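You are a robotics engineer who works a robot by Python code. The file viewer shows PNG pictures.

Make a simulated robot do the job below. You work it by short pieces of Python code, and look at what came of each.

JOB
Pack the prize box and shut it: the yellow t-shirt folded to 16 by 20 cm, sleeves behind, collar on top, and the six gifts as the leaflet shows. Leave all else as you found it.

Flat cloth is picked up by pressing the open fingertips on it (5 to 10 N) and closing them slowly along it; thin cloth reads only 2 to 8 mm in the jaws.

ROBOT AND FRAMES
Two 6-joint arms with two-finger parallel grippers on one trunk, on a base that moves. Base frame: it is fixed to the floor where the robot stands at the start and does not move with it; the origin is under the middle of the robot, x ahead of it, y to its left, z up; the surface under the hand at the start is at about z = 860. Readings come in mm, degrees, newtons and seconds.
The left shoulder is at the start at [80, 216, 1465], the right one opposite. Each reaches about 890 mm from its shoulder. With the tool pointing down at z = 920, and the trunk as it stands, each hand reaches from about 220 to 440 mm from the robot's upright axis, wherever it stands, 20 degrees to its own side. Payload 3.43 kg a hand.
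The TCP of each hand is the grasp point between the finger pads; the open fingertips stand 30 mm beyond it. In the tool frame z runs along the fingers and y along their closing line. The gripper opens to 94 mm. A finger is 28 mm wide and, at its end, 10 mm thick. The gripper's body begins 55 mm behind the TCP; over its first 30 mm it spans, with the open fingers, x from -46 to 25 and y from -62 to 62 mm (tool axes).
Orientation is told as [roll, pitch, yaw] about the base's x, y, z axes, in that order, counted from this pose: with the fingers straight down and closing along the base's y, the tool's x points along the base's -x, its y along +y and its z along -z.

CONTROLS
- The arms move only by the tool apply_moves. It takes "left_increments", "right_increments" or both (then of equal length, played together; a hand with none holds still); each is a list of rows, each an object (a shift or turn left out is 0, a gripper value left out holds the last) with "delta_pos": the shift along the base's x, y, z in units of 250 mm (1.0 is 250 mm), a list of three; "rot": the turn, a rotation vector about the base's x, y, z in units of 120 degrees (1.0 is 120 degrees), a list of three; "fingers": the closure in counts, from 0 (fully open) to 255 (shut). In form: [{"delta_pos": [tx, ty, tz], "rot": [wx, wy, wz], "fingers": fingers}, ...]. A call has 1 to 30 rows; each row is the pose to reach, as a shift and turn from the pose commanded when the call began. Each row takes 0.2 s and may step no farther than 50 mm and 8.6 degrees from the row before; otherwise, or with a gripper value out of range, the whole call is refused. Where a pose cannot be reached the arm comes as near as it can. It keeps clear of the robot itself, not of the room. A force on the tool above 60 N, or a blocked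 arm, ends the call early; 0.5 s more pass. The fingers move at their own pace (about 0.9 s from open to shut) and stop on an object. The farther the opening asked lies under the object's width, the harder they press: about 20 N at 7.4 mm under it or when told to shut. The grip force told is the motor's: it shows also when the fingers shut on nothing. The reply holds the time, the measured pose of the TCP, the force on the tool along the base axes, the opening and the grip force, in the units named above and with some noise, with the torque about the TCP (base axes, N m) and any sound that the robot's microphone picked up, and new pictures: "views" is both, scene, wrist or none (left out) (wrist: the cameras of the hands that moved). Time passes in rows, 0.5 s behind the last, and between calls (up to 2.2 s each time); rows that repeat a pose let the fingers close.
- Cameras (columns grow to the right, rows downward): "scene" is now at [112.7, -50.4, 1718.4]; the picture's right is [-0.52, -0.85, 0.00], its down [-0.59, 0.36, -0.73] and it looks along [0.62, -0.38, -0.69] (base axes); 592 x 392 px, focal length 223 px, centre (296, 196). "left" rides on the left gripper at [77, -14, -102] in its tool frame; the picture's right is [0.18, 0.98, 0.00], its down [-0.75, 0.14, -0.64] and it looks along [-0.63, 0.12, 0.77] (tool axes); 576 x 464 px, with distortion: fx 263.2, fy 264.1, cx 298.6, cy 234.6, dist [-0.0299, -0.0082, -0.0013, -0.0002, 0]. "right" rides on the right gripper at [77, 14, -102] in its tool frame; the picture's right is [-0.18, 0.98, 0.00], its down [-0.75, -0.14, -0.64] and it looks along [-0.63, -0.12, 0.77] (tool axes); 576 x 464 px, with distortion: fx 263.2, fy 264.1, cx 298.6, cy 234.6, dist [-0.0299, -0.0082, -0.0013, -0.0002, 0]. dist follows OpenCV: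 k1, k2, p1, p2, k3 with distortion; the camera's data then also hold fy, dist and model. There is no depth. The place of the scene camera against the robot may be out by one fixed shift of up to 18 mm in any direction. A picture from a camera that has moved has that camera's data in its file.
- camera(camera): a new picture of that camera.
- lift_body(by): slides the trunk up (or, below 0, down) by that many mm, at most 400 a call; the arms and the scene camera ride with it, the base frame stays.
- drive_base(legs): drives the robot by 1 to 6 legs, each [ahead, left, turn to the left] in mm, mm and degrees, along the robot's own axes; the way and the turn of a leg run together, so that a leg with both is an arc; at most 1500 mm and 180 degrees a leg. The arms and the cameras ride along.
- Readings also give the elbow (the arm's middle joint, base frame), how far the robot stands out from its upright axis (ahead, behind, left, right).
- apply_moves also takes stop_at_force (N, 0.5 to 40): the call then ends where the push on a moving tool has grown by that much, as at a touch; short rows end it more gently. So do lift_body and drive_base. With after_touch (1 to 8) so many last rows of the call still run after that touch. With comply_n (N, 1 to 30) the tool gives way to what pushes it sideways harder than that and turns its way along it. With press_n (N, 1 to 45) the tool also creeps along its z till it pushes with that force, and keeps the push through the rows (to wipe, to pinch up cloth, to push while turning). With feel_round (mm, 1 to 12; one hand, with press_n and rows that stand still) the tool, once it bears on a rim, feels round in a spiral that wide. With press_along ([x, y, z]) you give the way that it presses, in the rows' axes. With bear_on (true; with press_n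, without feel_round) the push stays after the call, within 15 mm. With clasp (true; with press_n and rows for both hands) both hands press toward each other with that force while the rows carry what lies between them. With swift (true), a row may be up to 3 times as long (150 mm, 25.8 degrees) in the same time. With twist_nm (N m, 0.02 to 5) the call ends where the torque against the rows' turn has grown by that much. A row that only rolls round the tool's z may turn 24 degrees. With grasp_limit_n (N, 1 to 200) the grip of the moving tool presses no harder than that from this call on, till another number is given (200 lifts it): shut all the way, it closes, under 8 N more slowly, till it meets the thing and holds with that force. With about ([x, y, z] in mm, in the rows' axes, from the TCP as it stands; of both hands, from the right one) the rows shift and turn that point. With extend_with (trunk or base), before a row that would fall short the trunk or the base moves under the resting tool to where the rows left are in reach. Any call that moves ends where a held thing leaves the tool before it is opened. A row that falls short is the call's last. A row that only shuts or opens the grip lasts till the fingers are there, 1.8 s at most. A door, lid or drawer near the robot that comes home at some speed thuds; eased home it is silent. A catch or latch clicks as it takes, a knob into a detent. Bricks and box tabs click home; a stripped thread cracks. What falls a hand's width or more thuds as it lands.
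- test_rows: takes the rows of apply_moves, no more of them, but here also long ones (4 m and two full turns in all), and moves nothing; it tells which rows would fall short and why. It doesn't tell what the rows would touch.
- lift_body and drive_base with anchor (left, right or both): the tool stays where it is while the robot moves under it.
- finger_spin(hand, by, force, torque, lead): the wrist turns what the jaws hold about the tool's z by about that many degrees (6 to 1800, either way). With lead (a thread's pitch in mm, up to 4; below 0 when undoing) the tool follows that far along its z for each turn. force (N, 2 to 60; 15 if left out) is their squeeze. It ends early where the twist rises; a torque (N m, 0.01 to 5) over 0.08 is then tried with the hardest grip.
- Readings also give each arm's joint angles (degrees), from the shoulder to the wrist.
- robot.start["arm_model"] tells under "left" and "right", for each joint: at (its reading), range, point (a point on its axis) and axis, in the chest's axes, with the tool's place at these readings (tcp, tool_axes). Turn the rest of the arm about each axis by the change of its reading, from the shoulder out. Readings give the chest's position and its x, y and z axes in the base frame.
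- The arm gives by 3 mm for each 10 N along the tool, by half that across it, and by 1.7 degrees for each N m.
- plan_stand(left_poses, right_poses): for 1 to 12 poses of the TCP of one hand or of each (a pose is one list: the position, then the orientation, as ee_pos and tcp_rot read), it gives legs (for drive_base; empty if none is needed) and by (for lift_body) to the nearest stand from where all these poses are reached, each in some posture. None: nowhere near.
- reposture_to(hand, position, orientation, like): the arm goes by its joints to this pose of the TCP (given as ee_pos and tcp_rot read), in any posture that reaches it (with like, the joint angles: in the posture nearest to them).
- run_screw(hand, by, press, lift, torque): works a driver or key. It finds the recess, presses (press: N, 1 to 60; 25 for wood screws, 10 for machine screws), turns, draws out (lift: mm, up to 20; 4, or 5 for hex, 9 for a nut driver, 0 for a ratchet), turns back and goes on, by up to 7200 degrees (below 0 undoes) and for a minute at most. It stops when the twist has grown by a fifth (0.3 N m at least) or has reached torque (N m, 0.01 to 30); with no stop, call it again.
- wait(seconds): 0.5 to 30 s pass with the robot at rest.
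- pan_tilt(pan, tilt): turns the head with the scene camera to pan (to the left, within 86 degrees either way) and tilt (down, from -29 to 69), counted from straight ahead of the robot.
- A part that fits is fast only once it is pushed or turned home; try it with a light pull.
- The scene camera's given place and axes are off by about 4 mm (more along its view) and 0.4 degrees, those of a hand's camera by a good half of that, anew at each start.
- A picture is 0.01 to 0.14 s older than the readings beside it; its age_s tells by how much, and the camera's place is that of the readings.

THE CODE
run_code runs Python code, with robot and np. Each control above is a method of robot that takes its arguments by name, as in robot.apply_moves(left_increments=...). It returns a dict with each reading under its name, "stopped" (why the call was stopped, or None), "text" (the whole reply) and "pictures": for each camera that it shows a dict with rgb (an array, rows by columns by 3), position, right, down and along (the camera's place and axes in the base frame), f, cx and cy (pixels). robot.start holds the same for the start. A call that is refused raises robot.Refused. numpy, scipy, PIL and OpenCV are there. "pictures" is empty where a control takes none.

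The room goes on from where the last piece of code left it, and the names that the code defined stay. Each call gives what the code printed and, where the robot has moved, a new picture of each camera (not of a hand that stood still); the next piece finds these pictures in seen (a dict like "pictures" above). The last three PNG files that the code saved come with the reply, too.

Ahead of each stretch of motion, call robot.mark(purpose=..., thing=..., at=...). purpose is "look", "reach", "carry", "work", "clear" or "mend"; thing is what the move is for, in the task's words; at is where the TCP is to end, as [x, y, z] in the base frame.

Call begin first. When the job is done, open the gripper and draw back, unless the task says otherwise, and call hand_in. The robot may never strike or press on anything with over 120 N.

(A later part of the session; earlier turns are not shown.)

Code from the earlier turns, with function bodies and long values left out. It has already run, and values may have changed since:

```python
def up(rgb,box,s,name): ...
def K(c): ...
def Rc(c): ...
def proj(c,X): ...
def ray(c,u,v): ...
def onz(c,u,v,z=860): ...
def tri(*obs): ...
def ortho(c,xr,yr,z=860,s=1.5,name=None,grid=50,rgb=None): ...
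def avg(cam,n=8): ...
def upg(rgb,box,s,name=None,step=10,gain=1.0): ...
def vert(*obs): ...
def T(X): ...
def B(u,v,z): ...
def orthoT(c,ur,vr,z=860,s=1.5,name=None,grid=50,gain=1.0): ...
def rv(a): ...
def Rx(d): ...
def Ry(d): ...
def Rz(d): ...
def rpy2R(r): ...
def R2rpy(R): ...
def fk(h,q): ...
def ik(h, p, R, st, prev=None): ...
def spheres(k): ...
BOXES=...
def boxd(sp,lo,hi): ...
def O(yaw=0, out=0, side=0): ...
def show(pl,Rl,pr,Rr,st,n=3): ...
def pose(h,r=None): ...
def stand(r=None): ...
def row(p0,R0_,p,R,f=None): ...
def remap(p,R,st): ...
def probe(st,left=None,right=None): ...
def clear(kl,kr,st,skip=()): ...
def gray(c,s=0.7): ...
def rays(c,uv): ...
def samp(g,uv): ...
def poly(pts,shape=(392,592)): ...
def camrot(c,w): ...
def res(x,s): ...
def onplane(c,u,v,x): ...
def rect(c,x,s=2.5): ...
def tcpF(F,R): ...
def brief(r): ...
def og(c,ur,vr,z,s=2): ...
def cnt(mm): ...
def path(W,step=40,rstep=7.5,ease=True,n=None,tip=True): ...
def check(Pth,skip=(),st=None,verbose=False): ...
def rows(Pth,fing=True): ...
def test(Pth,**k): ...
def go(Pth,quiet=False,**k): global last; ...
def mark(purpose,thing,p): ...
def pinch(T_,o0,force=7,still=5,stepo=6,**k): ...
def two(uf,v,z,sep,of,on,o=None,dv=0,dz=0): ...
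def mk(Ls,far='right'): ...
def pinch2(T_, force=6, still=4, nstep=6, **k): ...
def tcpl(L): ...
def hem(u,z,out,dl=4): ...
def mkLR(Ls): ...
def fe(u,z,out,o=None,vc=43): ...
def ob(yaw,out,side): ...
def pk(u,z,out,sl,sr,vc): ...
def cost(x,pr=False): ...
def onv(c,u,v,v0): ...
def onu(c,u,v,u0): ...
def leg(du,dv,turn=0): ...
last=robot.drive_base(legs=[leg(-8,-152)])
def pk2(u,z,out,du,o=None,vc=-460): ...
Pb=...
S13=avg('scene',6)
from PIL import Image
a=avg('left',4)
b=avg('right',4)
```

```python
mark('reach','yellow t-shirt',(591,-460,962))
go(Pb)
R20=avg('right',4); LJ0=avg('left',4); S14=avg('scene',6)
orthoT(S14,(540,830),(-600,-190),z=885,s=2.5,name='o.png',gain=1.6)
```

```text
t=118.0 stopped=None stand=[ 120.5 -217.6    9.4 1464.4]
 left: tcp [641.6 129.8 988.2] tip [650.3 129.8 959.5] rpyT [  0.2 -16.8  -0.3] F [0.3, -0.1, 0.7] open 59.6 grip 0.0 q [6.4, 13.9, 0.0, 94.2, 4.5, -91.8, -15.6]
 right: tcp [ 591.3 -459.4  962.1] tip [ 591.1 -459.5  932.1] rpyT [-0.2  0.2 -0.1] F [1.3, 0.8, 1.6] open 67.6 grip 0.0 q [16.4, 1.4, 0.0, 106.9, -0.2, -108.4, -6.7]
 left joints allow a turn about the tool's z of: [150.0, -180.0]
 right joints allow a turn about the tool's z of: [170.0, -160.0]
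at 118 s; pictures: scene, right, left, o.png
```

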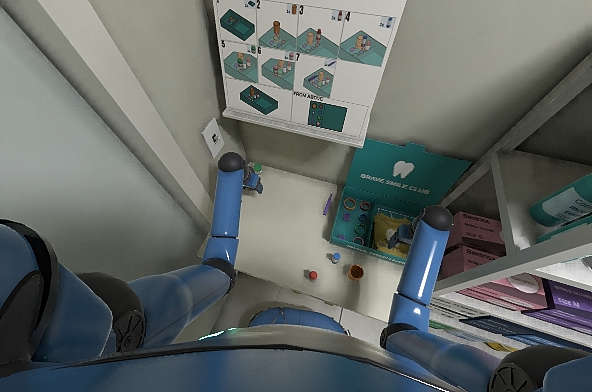

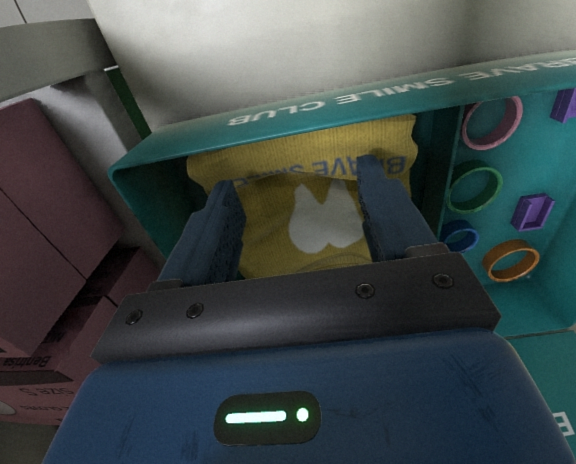

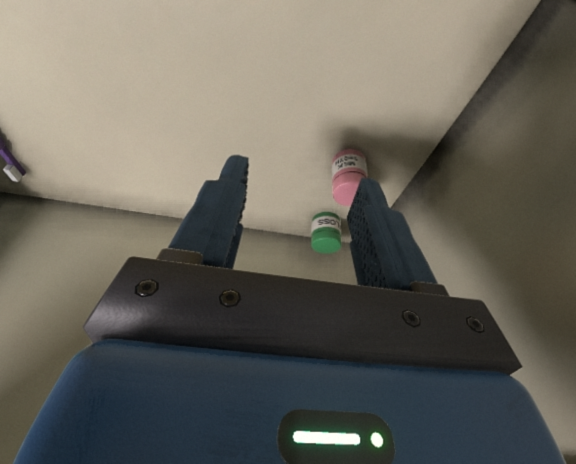

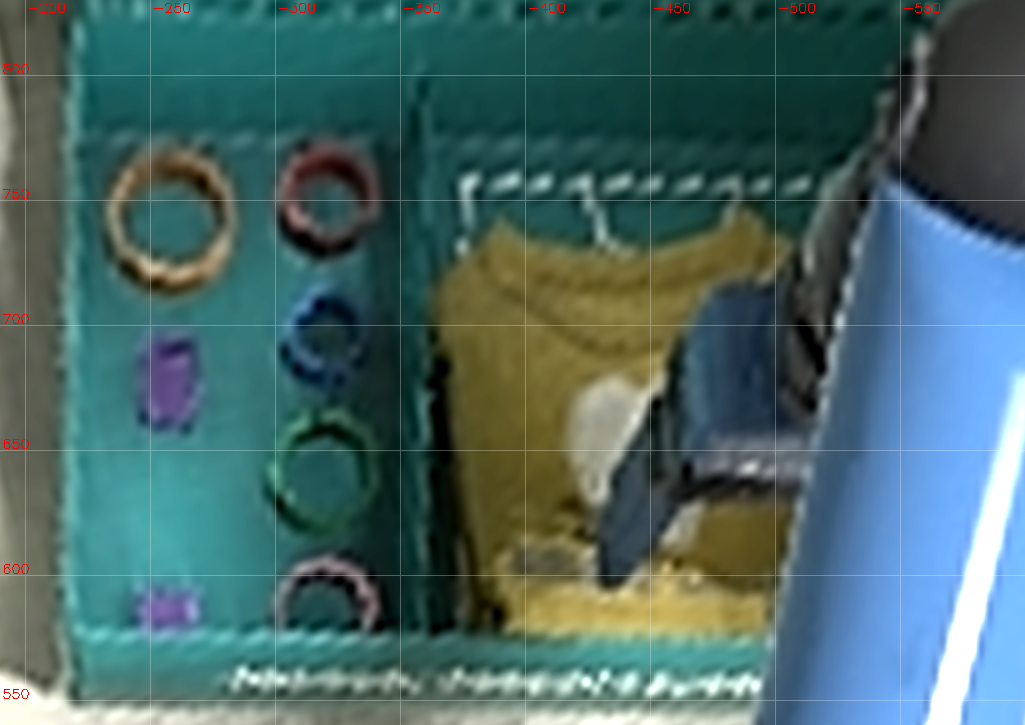

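```python
mark('work','yellow t-shirt',(591,-460,915))
P=path({'right':[((591,-460,885),O(0,0,0),68)]},step=14)
go(P,stop_at_force=9)
R21=avg('right',4); S15=avg('scene',6)
orthoT(S15,(540,830),(-600,-190),z=885,s=2.5,name='o.png',gain=1.6)
```

```text
t=120.3 stopped=None stand=[ 120.4 -217.4    9.4 1464.4]
 left: tcp [641.6 129.8 988.4] tip [650.3 129.8 959.7] rpyT [  0.2 -16.9  -0.3] F [0.1, -0.1, 0.7] open 59.6 grip 0.1 q [6.4, 13.9, 0.0, 94.2, 4.5, -91.8, -15.6]
 right: tcp [ 590.6 -460.2  915.6] tip [ 590.7 -460.2  885.6] rpyT [-0.  -0.2  0. ] F [1.6, 1.1, 2.5] open 67.6 grip 0.1 q [16.7, 0.1, 0.0, 99.9, 0.0, -99.8, -7.0]
 right joints allow a turn about the tool's z of: [180.0, -160.0]
at 120 s; pictures: scene, right, o.png
```

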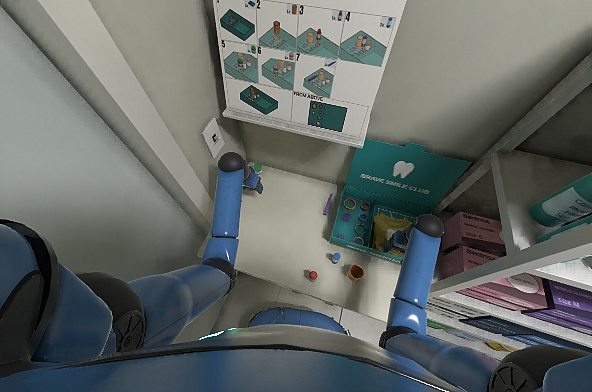

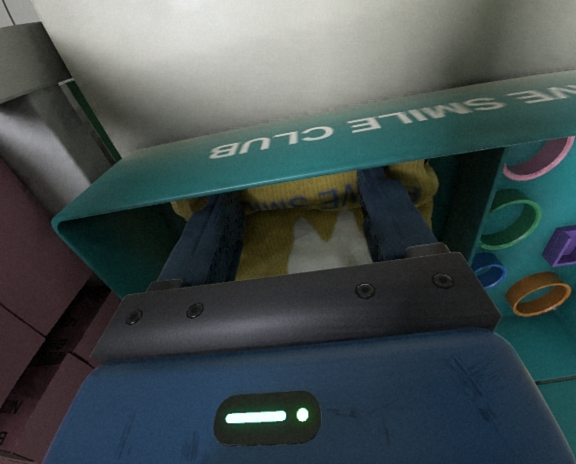

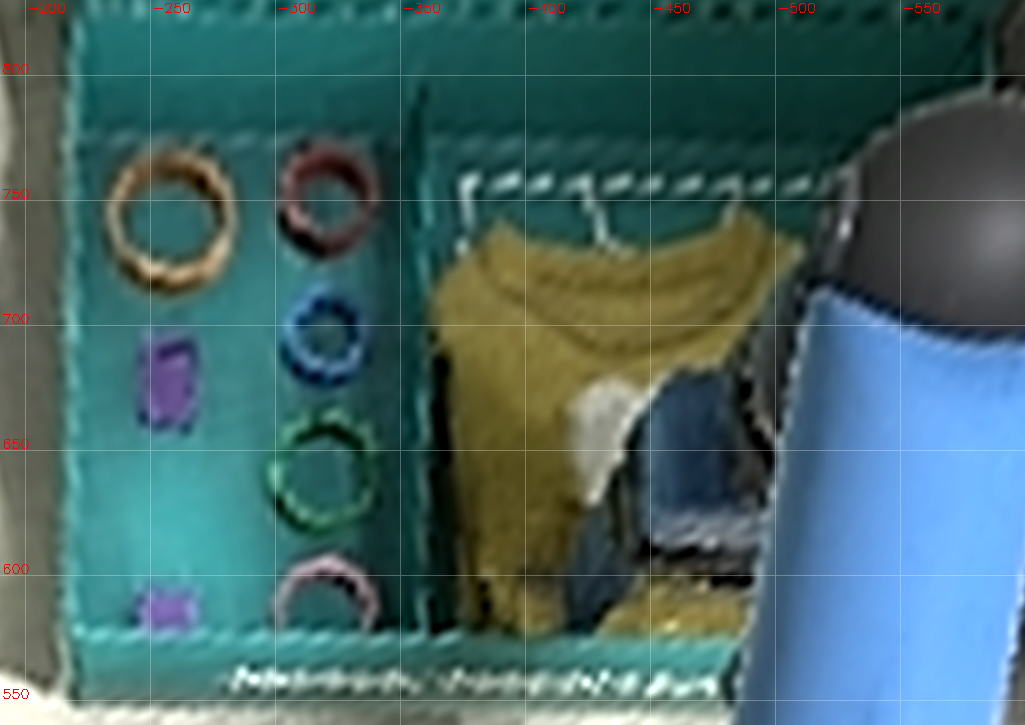

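```python
P={'right':tcpl([((591,-460,881),O(),68),((591,-460,878),O(),68),((591,-460,875),O(),68)])}
go(P,stop_at_force=8)
mark('reach','yellow t-shirt',(700,-400,965))
P=path({'right':[((592,-460,915),O(),68),((625,-440,945),O(0,2,0),55),((700,-400,937),O(0,0,0),32)]},step=35)
test(P)
```

```text
t=121.3 stopped=None stand=[ 119.9 -217.3    9.4 1464.4]
 left: tcp [641.3 129.8 988.5] tip [650.  129.9 959.8] rpyT [  0.2 -16.9  -0.3] F [0.2, 0.0, 0.8] open 59.6 grip 0.0 q [6.4, 13.9, 0.0, 94.2, 4.5, -91.7, -15.6]
 right: tcp [ 591.4 -460.   907.2] tip [ 591.7 -459.9  877.2] rpyT [ 0.1 -0.4 -0.1] F [1.8, 2.0, 6.5] open 67.6 grip 0.1 q [16.7, 0.1, 0.0, 98.3, 0.2, -98.0, -7.0]
 right joints allow a turn about the tool's z of: [170.0, -160.0]
rows 7 margins {'right': (np.float64(7.1), 2, [14.0, 5.0, 0.0, 105.0, 0.0, -108.0, -4.0])} jump 6 [('r-lid2', (45, 6)), ('l-switch', (51, 6)), ('r-lid1', (54, 6)), ('l-wallL', (59, 0))]
every row is in reach
at 121 s; pictures: scene, right
```

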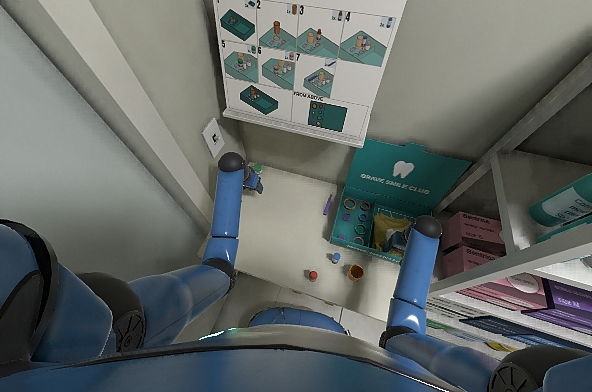

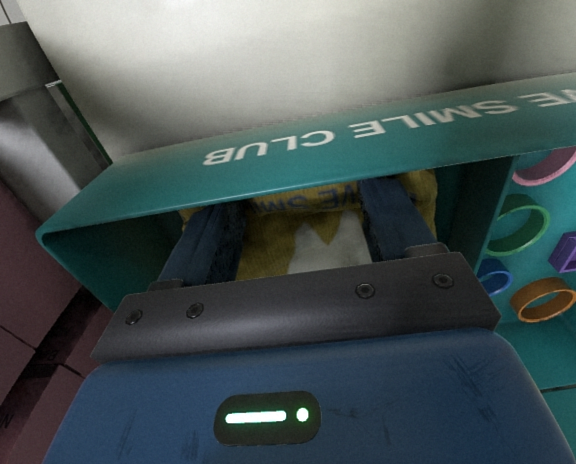

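```python
go(P)
R22=avg('right',4); S16=avg('scene',6)
orthoT(R22,(540,830),(-600,-190),z=885,s=2.5,name='o.png',gain=1.6)
orthoT(S16,(540,830),(-600,-190),z=885,s=2.5,name='o2.png',gain=1.6)
```

```text
t=123.3 stopped=None stand=[ 120.3 -217.6    9.4 1464.4]
 left: tcp [641.5 129.6 988.4] tip [650.2 129.7 959.7] rpyT [  0.2 -16.9  -0.3] F [-0.4, -1.1, 1.2] open 59.6 grip 0.0 q [6.4, 13.9, 0.0, 94.2, 4.5, -91.8, -15.6]
 right: tcp [ 699.8 -400.2  964.2] tip [ 699.6 -400.1  934.2] rpyT [ 0.1  0.3 -0.2] F [0.4, 0.9, 0.4] open 31.6 grip 0.0 q [7.7, 18.2, 0.0, 85.3, 0.2, -103.7, 2.2]
 right joints allow a turn about the tool's z of: [170.0, -170.0]
at 123 s; pictures: scene, right, o.png, o2.png
```

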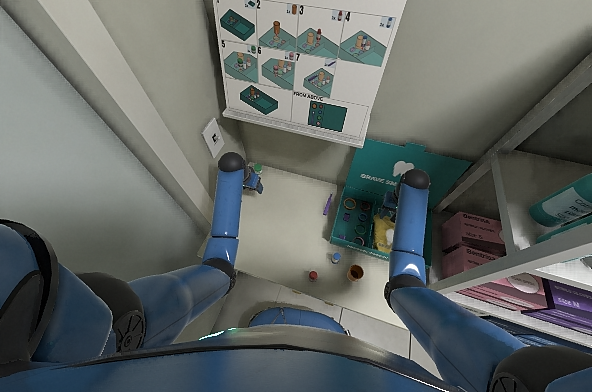

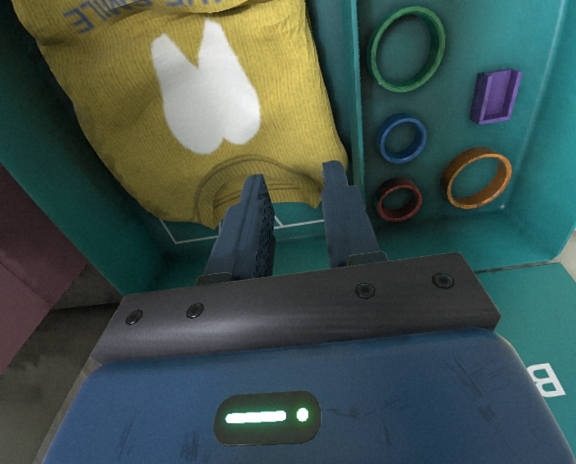

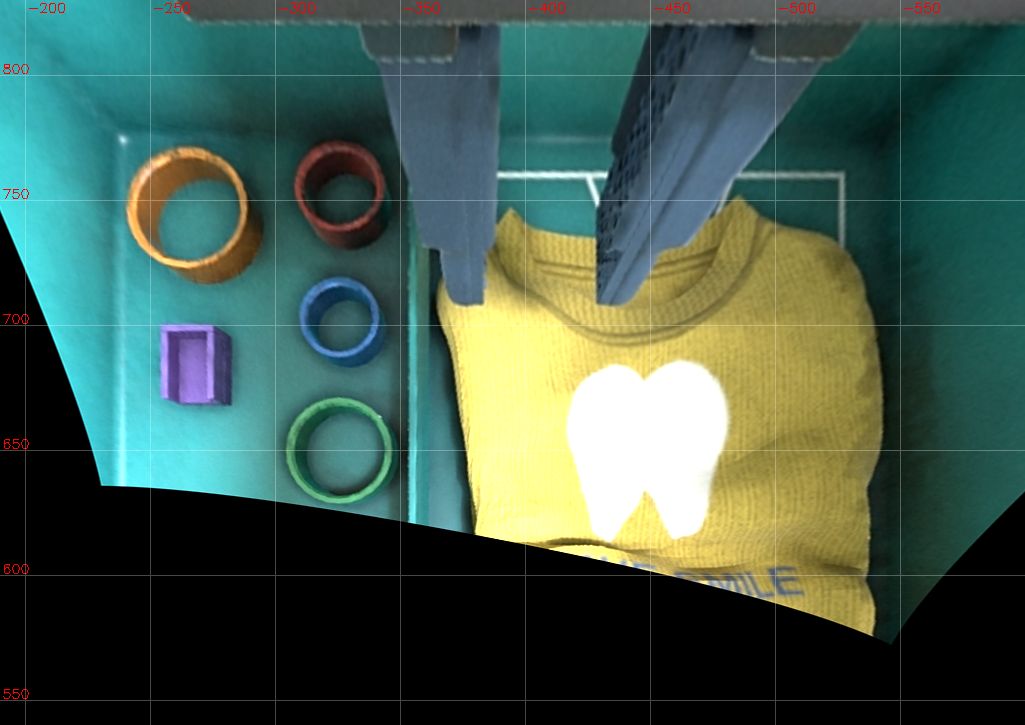

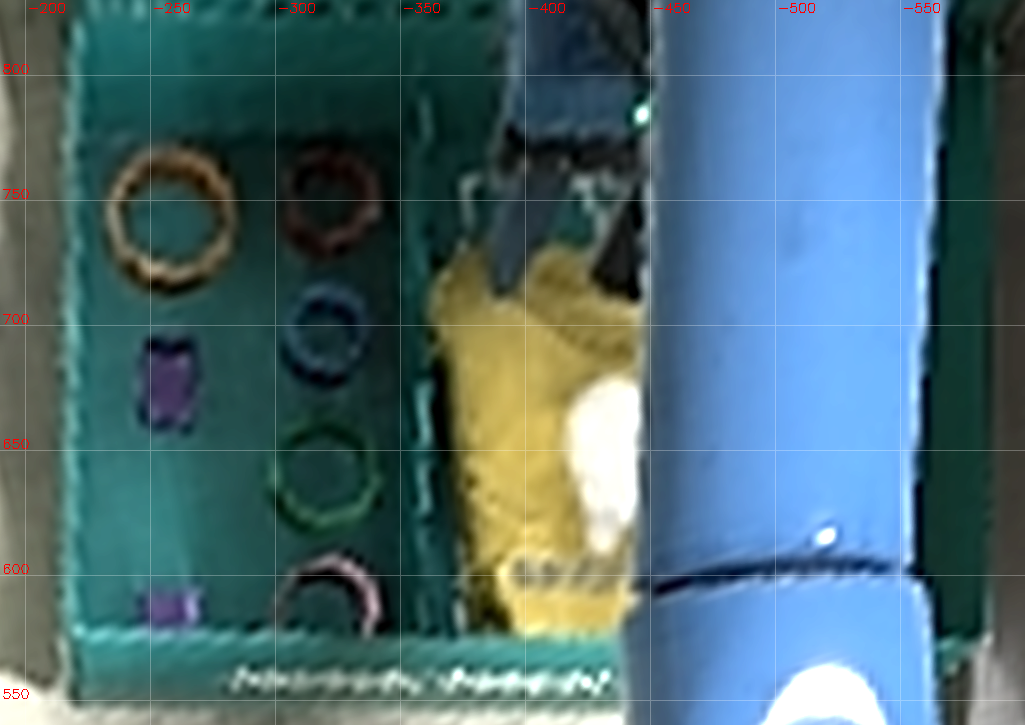

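```python
mark('work','yellow t-shirt',(712,-405,902))
P=path({'right':[((711,-399.5,900),O(),32),((712,-399.5,879),O(),32)]},step=25)
go(P,quiet=True)
F0=np.array([712,-399.5,879.])
L=[(F0,O(),32)]*4+[(F0+[0,-d/2,0],O(),32-d) for d in (4,8,12,16)]
L+= [L[-1]]*2
go({'right':tcpl(L)},press_n=7)
R23=avg('right',4)
orthoT(R23,(640,800),(-560,-340),z=880,s=4,name='o.png',gain=1.3,grid=20)
```

```text
t=126.8 stopped=None stand=[ 119.9 -216.6    9.4 1464.4]
 left: tcp [641.2 130.3 988.4] tip [649.9 130.4 959.7] rpyT [  0.2 -16.9  -0.3] F [-0.3, -0.9, 1.3] open 59.6 grip 0.0 q [6.4, 13.9, 0.0, 94.2, 4.5, -91.8, -15.6]
 right: tcp [ 713.1 -405.9  902.3] tip [ 713.2 -405.9  872.3] rpyT [ 0.1 -0.2 -0.2] F [0.9, 4.9, 7.8] open 14.4 grip 0.8 q [8.5, 20.0, 0.0, 71.3, 0.1, -91.1, 1.3]
 right joints allow a turn about the tool's z of: [170.0, -170.0]
at 127 s; pictures: scene, right, o.png
```

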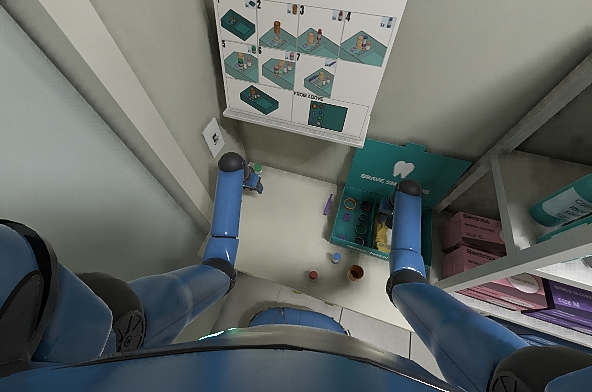

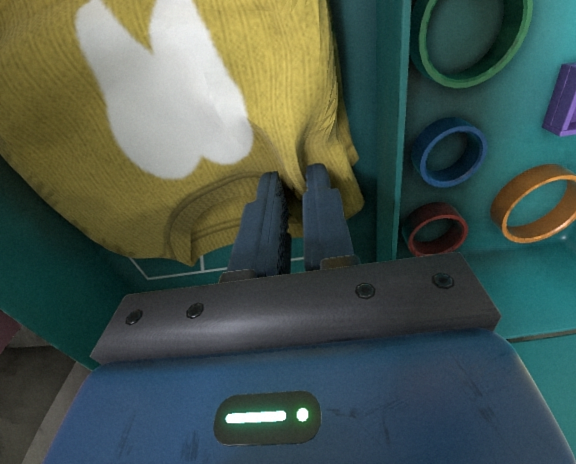

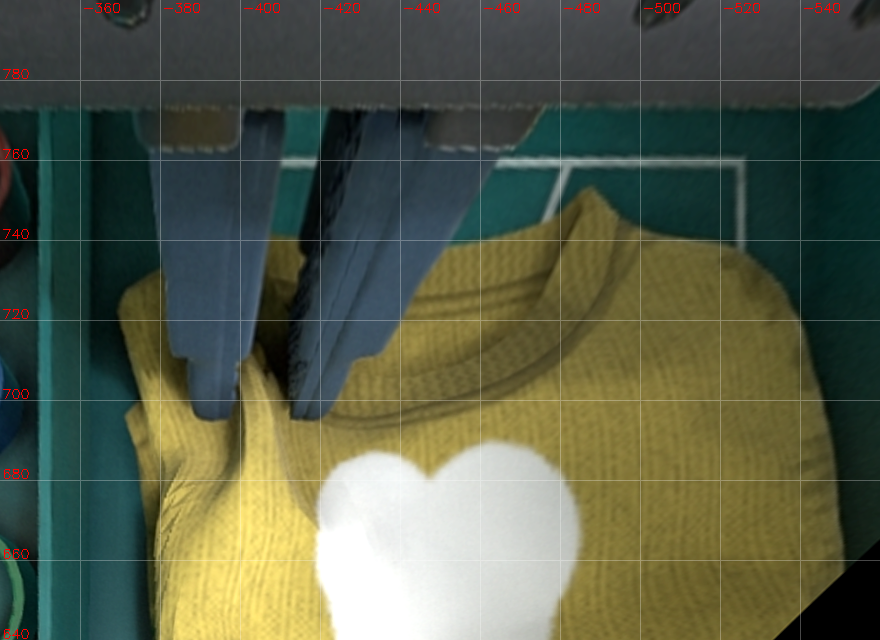

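```python
p,R=pose('right'); F0=p+30*R[:,2]; F0[2]=873
L=[(F0+[0,-3,0],O(),16),(F0+[0,-6,0],O(),16),(F0+[0,-7,0],O(),16)]
go({'right':tcpl(L)},press_n=7)
mark('clear','yellow t-shirt',(690,-420,975))
P=path({'right':[((713,-411,885),O(),19),((708,-414,915),O(),24),((680,-430,950),O(0,2,0),32)]},step=25)
go(P)
R24=avg('right',4)
orthoT(R24,(560,800),(-580,-340),z=885,s=4,name='o.png',gain=1.3,grid=20)
```

```text
t=127.6 stopped=None stand=[ 119.9 -216.8    9.4 1464.4]
 left: tcp [641.2 130.1 988.5] tip [650.  130.2 959.8] rpyT [  0.2 -16.9  -0.3] F [-0.4, -1.1, 1.2] open 59.6 grip 0.0 q [6.4, 13.9, 0.0, 94.2, 4.5, -91.8, -15.6]
 right: tcp [ 713.4 -413.1  901.9] tip [ 713.5 -412.9  871.9] rpyT [ 0.2 -0.2 -0.3] F [2.0, 5.4, 6.7] open 14.4 grip 0.8 q [9.4, 20.1, 0.0, 71.2, 0.2, -91.0, 0.6]
 right joints allow a turn about the tool's z of: [170.0, -170.0]
t=129.3 stopped=None stand=[ 120.7 -217.3    9.4 1464.4]
 left: tcp [641.8 129.8 988.3] tip [650.5 129.8 959.6] rpyT [  0.2 -16.9  -0.3] F [0.8, -0.5, -0.2] open 59.6 grip 0.1 q [6.4, 13.9, 0.0, 94.2, 4.5, -91.8, -15.6]
 right: tcp [ 677.8 -431.6  977.1] tip [ 678.8 -431.9  947.1] rpyT [-0.6 -1.9  0.3] F [2.3, 0.7, 0.4] open 32.0 grip 0.2 q [11.4, 13.6, 0.0, 94.1, -0.6, -105.7, -2.1]
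 right joints allow a turn about the tool's z of: [170.0, -170.0]
at 129 s; pictures: scene, right, o.png
```

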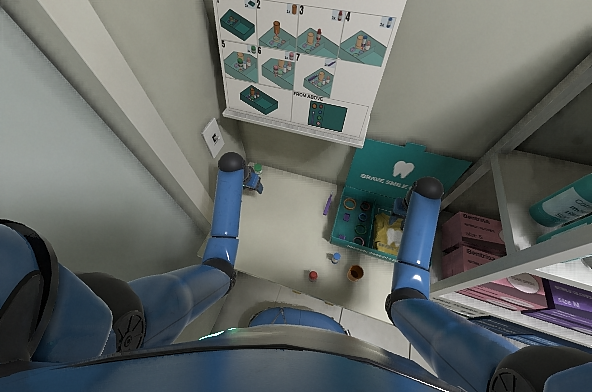

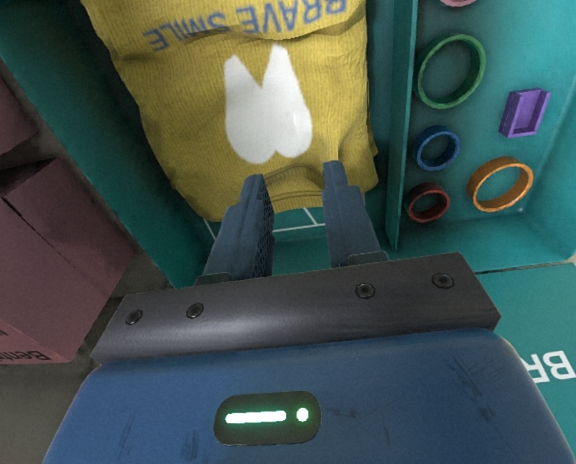

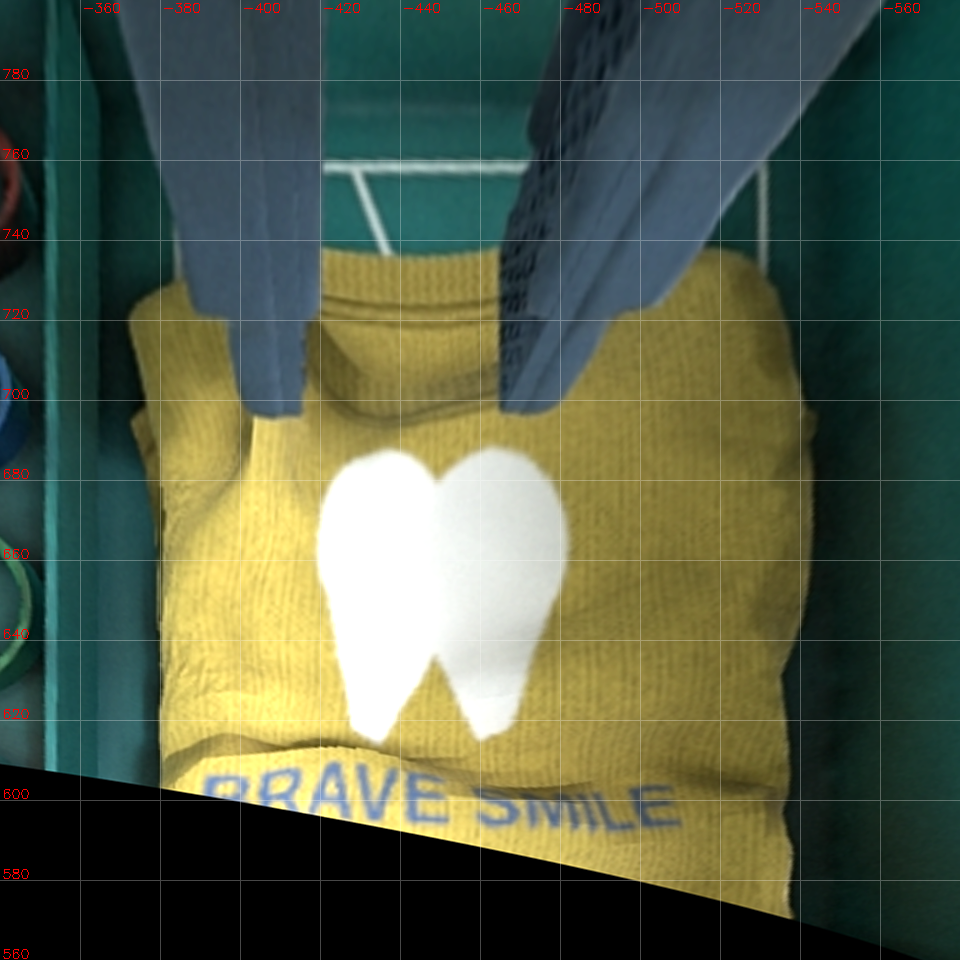

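```python
print(T(np.array(a['position'])),T(np.array(b['position'])),T(np.array(R24['position'])),T(np.array(R23['position'])))
i1=orthoT(b,(550,800),(-590,-480),z=868,s=4,gain=2.2,grid=20)
i2=orthoT(a,(550,800),(-440,-330),z=868,s=4,gain=2.2,grid=20)
Image.fromarray(np.hstack([i2,i1])).save('o.png')
i1=upg(R24['rgb'],(130,130,230,230),6,gain=1.6); i2=upg(b['rgb'],(170,60,270,160),6,gain=2.2)
i3=upg(R24['rgb'],(320,110,420,210),6,gain=1.6); i4=upg(R23['rgb'],(300,120,400,220),6,gain=1.6)
Image.fromarray(np.vstack([np.hstack([i1,i2]),np.hstack([i3,i4])])).save('o2.png')
```

```text
[ 572.2 -302.5 1090.4] [ 571.8 -574.7 1096.3] [ 598.3 -415.5 1076.1] [ 636.5 -390.3 1003.7]
at 129 s; pictures: o.png, o2.png
```

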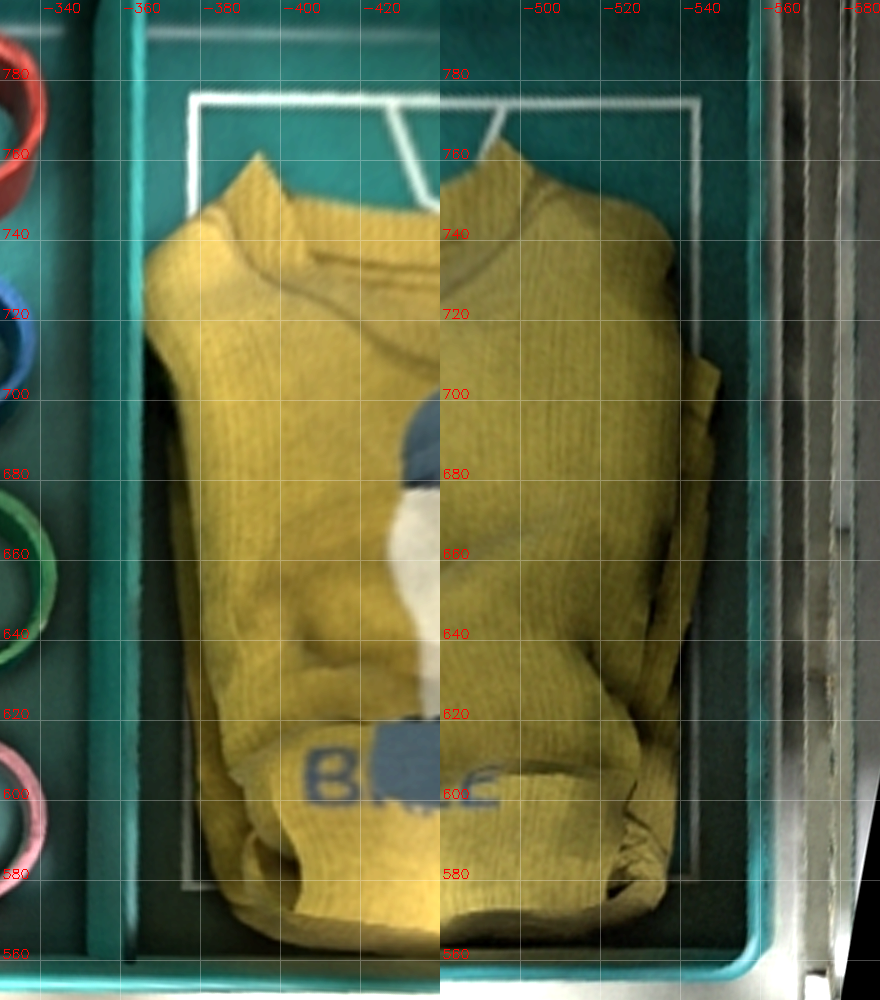

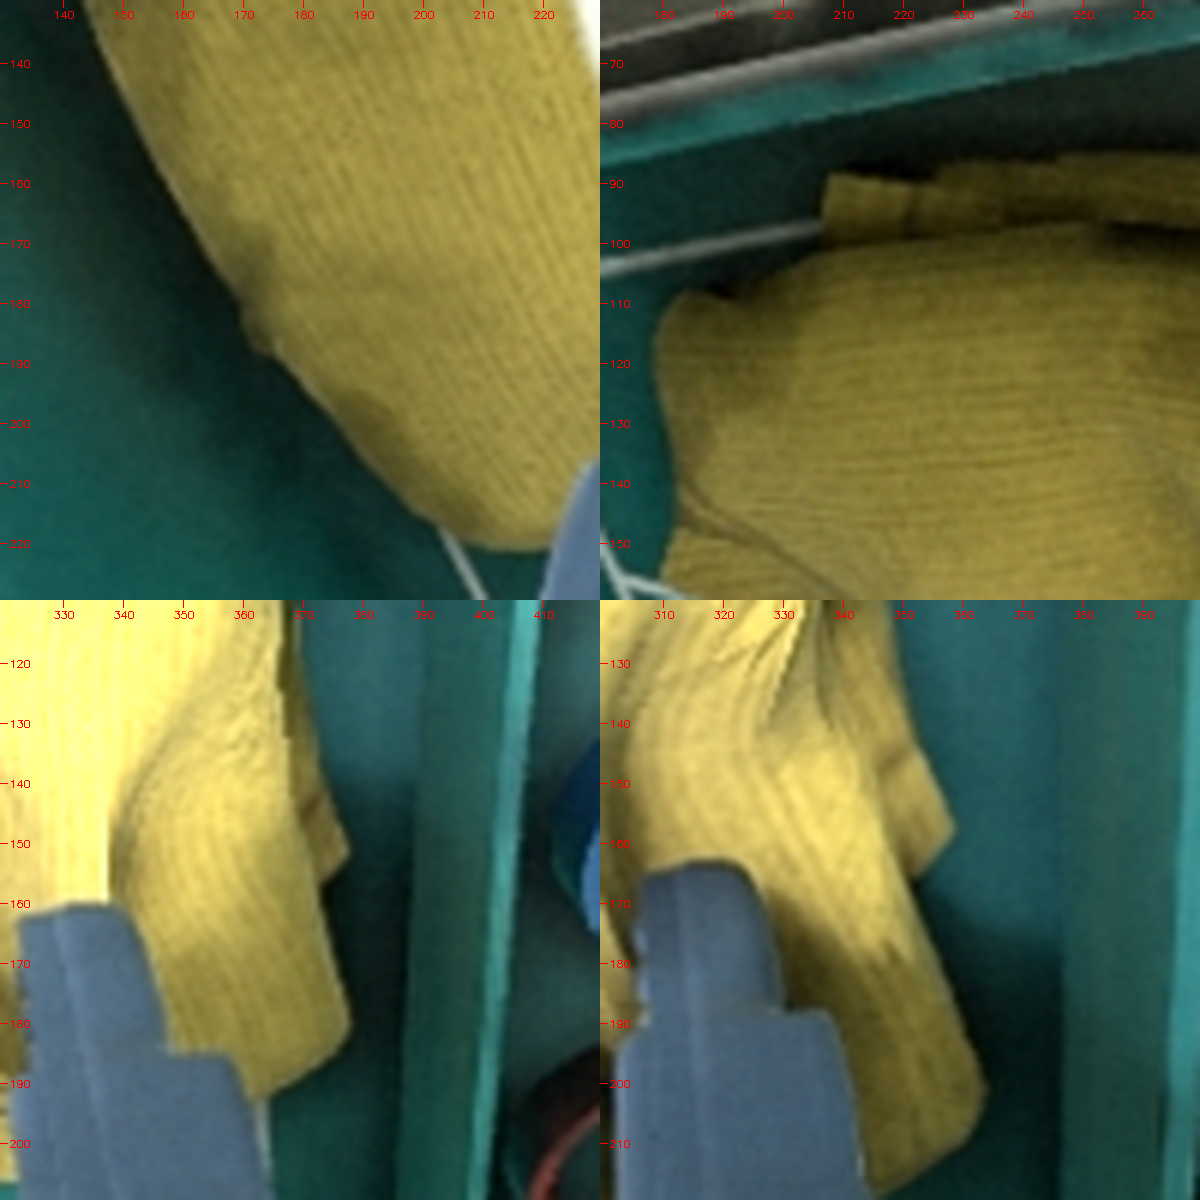

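```python
mark('work','yellow t-shirt',(686,-488,905))
P=path({'right':[((684,-480,925),O(),34),((686,-495,897),O(),34),((686,-495,881),O(),34)]},step=28)
check(P)
go(P,quiet=True)
F0=np.array([686,-495,881.])
L=[(F0,O(),34)]*4+[(F0+[0,d/2,0],O(),34-d) for d in (4,8,12,16)]
L+= [L[-1]]*2
go({'right':tcpl(L)},press_n=8)
R25=avg('right',4)
orthoT(R25,(620,800),(-580,-360),z=870,s=4,name='o.png',gain=1.8,grid=20)
```

```text
rows 5 margins {'right': (np.float64(9.5), 0, [13.0, 15.0, 0.0, 92.0, -0.0, -106.0, -4.0])} jump 5 [('l-switch', (50, 0)), ('r-lid1', (51, 4)), ('l-wallL', (59, 0)), ('r-lid2', (59, 3))]
t=133.5 stopped=None stand=[ 119.7 -217.7    9.4 1464.4]
 left: tcp [641.2 129.5 988.7] tip [650.  129.5 960. ] rpyT [  0.2 -16.9  -0.3] F [1.1, 0.0, -0.7] open 59.6 grip 0.2 q [6.4, 13.9, 0.0, 94.2, 4.5, -91.8, -15.6]
 right: tcp [ 686.2 -488.5  903.5] tip [ 686.2 -488.6  873.5] rpyT [-0.3  0.  -0.3] F [0.6, -2.7, 8.3] open 17.2 grip 0.7 q [18.6, 16.4, 0.0, 76.9, -0.3, -93.2, -8.6]
 right joints allow a turn about the tool's z of: [180.0, -160.0]
at 133 s; pictures: scene, right, o.png
```

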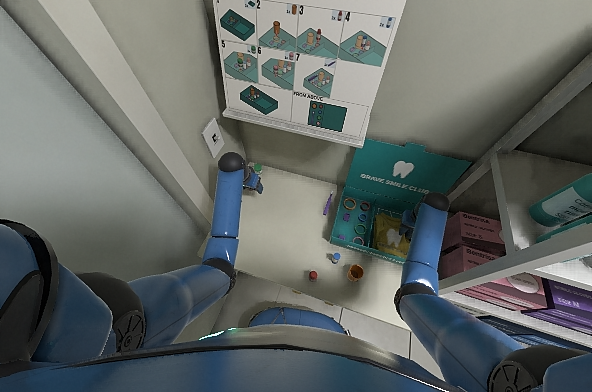

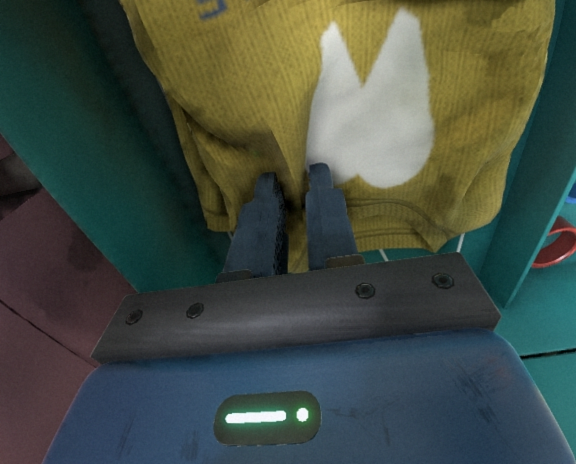

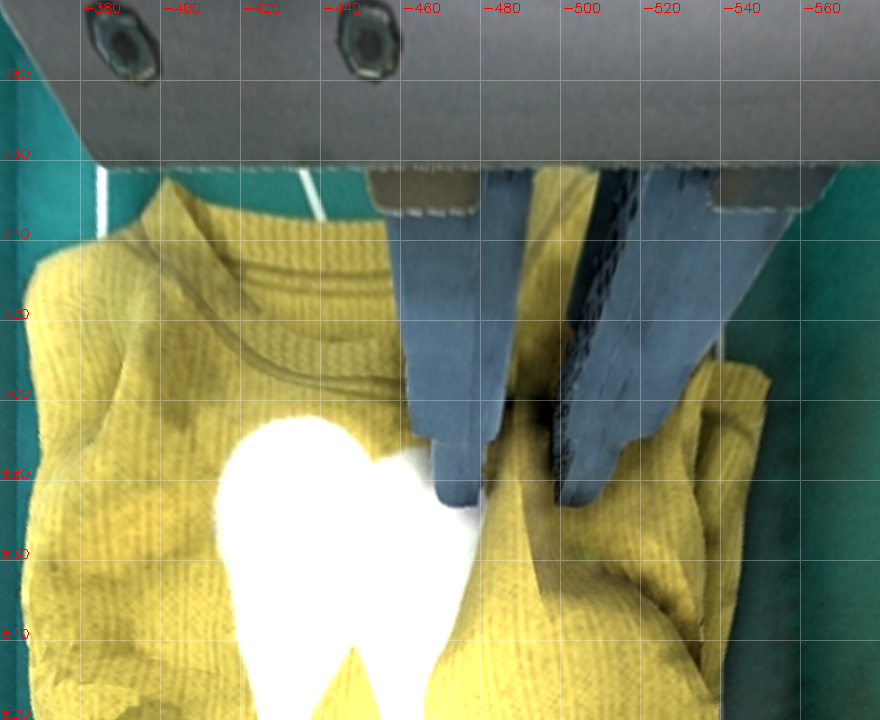

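```python
mark('work','yellow t-shirt',(690,-533,925))
P=path({'right':[((686,-489,886),O(),21),((686,-494,912),O(0,0,-3),18),((688,-522,912),O(0,0,-11),0),((689,-539,897),O(0,0,-14),0)]},step=16,rstep=5)
test(P)
go(P)
R26=avg('right',4)
orthoT(R26,(620,800),(-590,-400),z=870,s=4,name='o.png',gain=1.8,grid=20)
```

```text
rows 7 margins {'right': (np.float64(15.4), 2, [17.0, 16.0, 0.0, 84.0, -3.0, -100.0, -9.0])} jump 5 [('r-pinkb', (46, 6)), ('r-lid1', (48, 6)), ('l-switch', (51, 6)), ('r-lid2', (56, 5))]
every row is in reach
t=135.3 stopped=None stand=[ 120.7 -217.5    9.4 1464.4]
 left: tcp [641.8 129.7 988.3] tip [650.5 129.7 959.6] rpyT [  0.2 -16.9  -0.3] F [2.5, -0.3, 0.4] open 59.6 grip 0.0 q [6.4, 13.9, 0.0, 94.2, 4.5, -91.8, -15.6]
 right: tcp [ 688.7 -530.8  924.1] tip [ 688.8 -537.8  894.9] rpyT [-13.5  -0.1   0.2] F [2.2, 1.6, 1.5] open 0.0 grip 15.0 q [18.0, 16.3, 0.0, 79.7, -13.3, -93.8, -9.6]
 right joints allow a turn about the tool's z of: [180.0, -160.0]
at 135 s; pictures: scene, right, o.png
```

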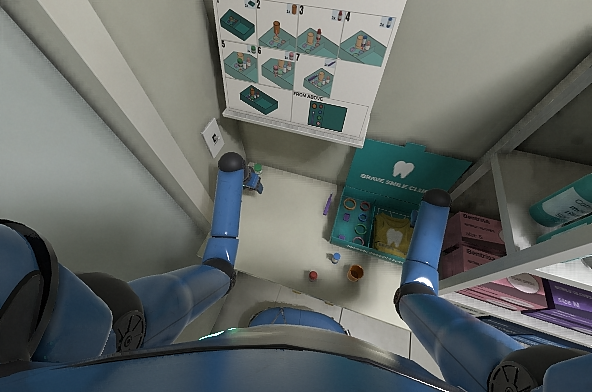

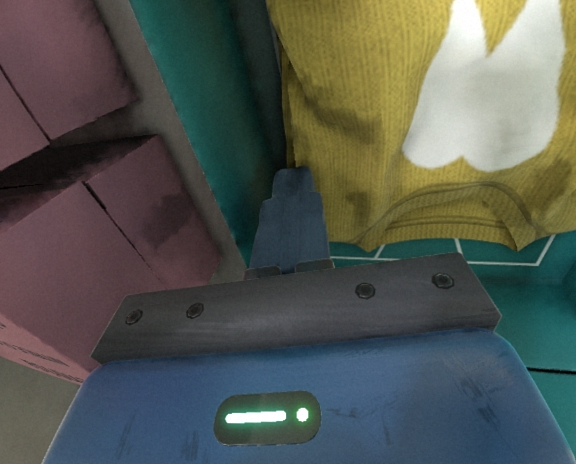

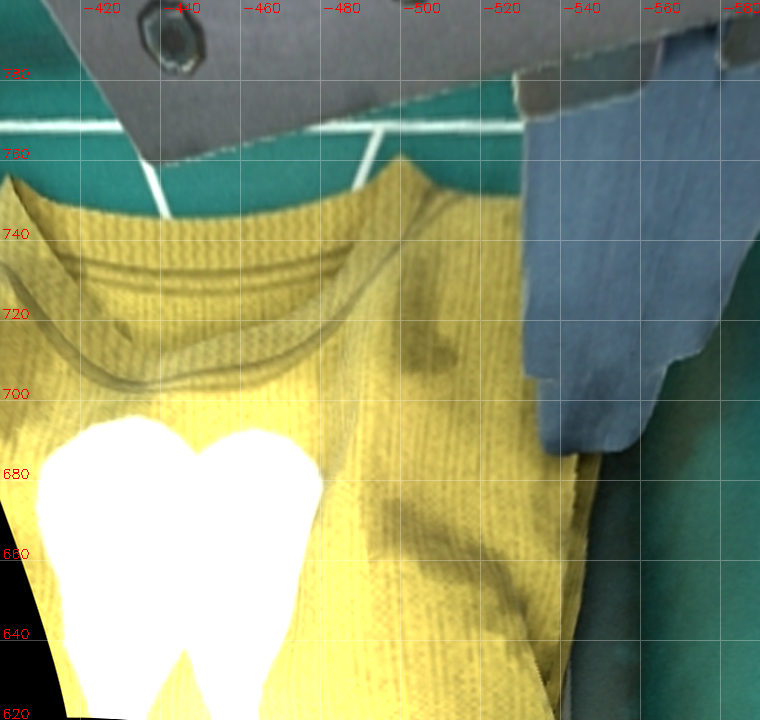

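```python
Rl=O(0,0,-18)
P=path({'right':[((690,-545,885),O(0,0,-16.5),0),((690,-547.5,875),Rl,0)]},step=14,rstep=5)
go(P,quiet=True,stop_at_force=8); brief(last)
F0=np.array([690,-547.5,875.])
L=[(F0,Rl,0)]*3+[(F0+[0,d,0],Rl,0) for d in (4,9,14,17)]+[(F0+[0,17,0],Rl,0)]
go({'right':tcpl(L)},press_n=5,press_along=[0,0,-1])
R27=avg('right',4)
orthoT(R27,(600,800),(-590,-400),z=870,s=4,name='o.png',gain=1.5,grid=20)
```

```text
t=136.5 stopped=None stand=[ 120.6 -217.3    9.4 1464.4]
 left: tcp [641.7 129.9 988.3] tip [650.4 129.9 959.6] rpyT [  0.2 -16.9  -0.3] F [2.6, -0.4, 0.2] open 59.6 grip 0.1 q [6.4, 13.9, 0.0, 94.2, 4.5, -91.8, -15.6]
 right: tcp [ 689.9 -538.2  903.3] tip [ 689.9 -547.5  874.8] rpyT [-18.1   0.    0.1] F [1.6, 1.5, 2.4] open 0.0 grip 15.3 q [17.0, 16.7, 0.0, 74.6, -17.9, -89.0, -7.5]
 right joints allow a turn about the tool's z of: [180.0, -160.0]
t=138.4 stopped=None stand=[ 119.8 -217.8    9.4 1464.4]
 left: tcp [641.3 129.4 988.7] tip [650.  129.4 960. ] rpyT [  0.2 -16.9  -0.3] F [2.5, -0.4, 0.3] open 59.6 grip 0.1 q [6.4, 13.9, 0.0, 94.2, 4.5, -91.8, -15.6]
 right: tcp [ 690.  -521.7  900.7] tip [ 690.  -531.1  872.2] rpyT [-18.3  -0.2  -0.4] F [1.7, -3.3, 3.6] open 0.0 grip 15.0 q [14.8, 16.5, 0.0, 74.3, -18.2, -89.2, -4.7]
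 right joints allow a turn about the tool's z of: [170.0, -160.0]
at 138 s; pictures: scene, right, o.png
```

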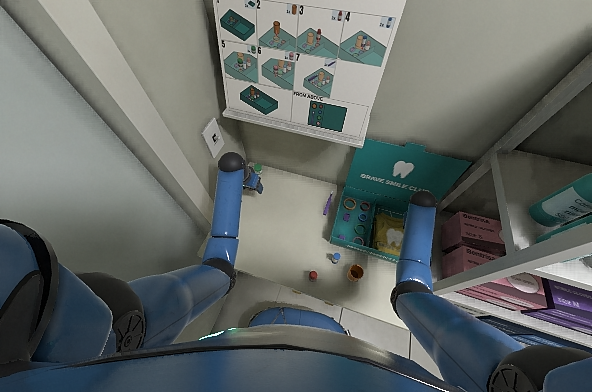

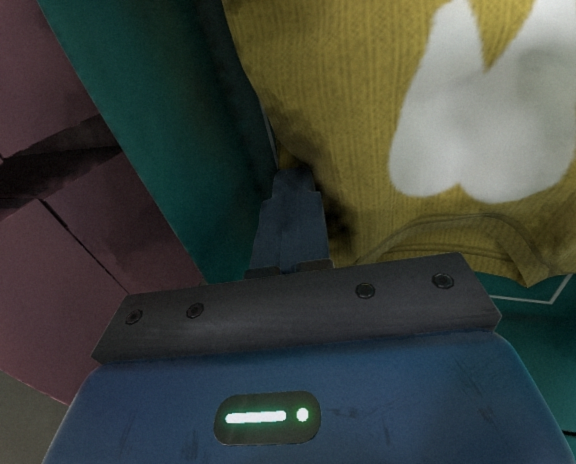

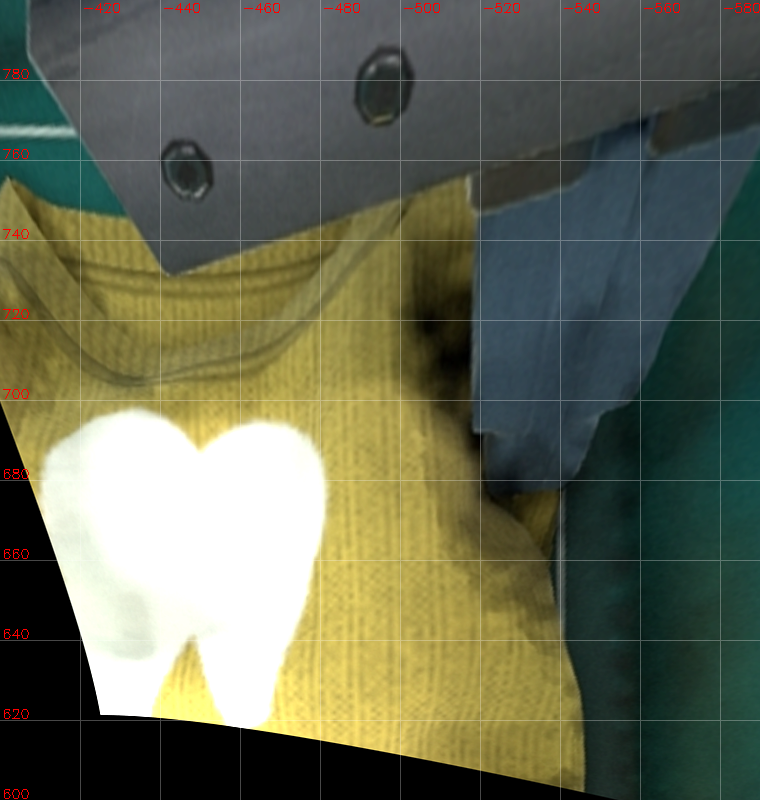

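```python
mark('clear','yellow t-shirt',(630,-470,995))
P=path({'right':[((690,-533,890),O(0,0,-17),0),((686,-528,920),O(0,1,-13),0),((640,-478,965),O(0,8,-3),30)]},step=30,rstep=6)
test(P)
go(P)
R28=avg('right',4); S17=avg('scene',8)
orthoT(R28,(550,800),(-590,-340),z=882,s=4,name='o.png',gain=1.3,grid=20)
print(T(np.array(R28['position'])))
```

```text
rows 6 margins {'right': (np.float64(10.2), 4, [17.0, 7.0, 0.0, 106.0, -3.0, -105.0, -9.0])} jump 8 [('r-lid1', (47, 0)), ('l-switch', (51, 0)), ('r-lid2', (55, 0)), ('r-pinkb', (57, 1))]
every row is in reach
t=140.0 stopped=None stand=[ 120.6 -217.5    9.4 1464.4]
 left: tcp [641.7 129.7 988.4] tip [650.4 129.7 959.7] rpyT [  0.2 -16.9  -0.3] F [0.3, 1.5, 0.0] open 59.6 grip 0.1 q [6.4, 13.9, 0.0, 94.2, 4.5, -91.8, -15.6]
 right: tcp [ 635.8 -475.6  992.9] tip [ 639.9 -477.   963.2] rpyT [-2.9 -7.8  0.5] F [2.2, -0.6, 0.5] open 29.6 grip 0.1 q [17.2, 5.0, 0.0, 107.8, -1.8, -104.8, -8.4]
 right joints allow a turn about the tool's z of: [180.0, -160.0]
[ 546.6 -455.8 1082.5]
at 140 s; pictures: scene, right, o.png
```

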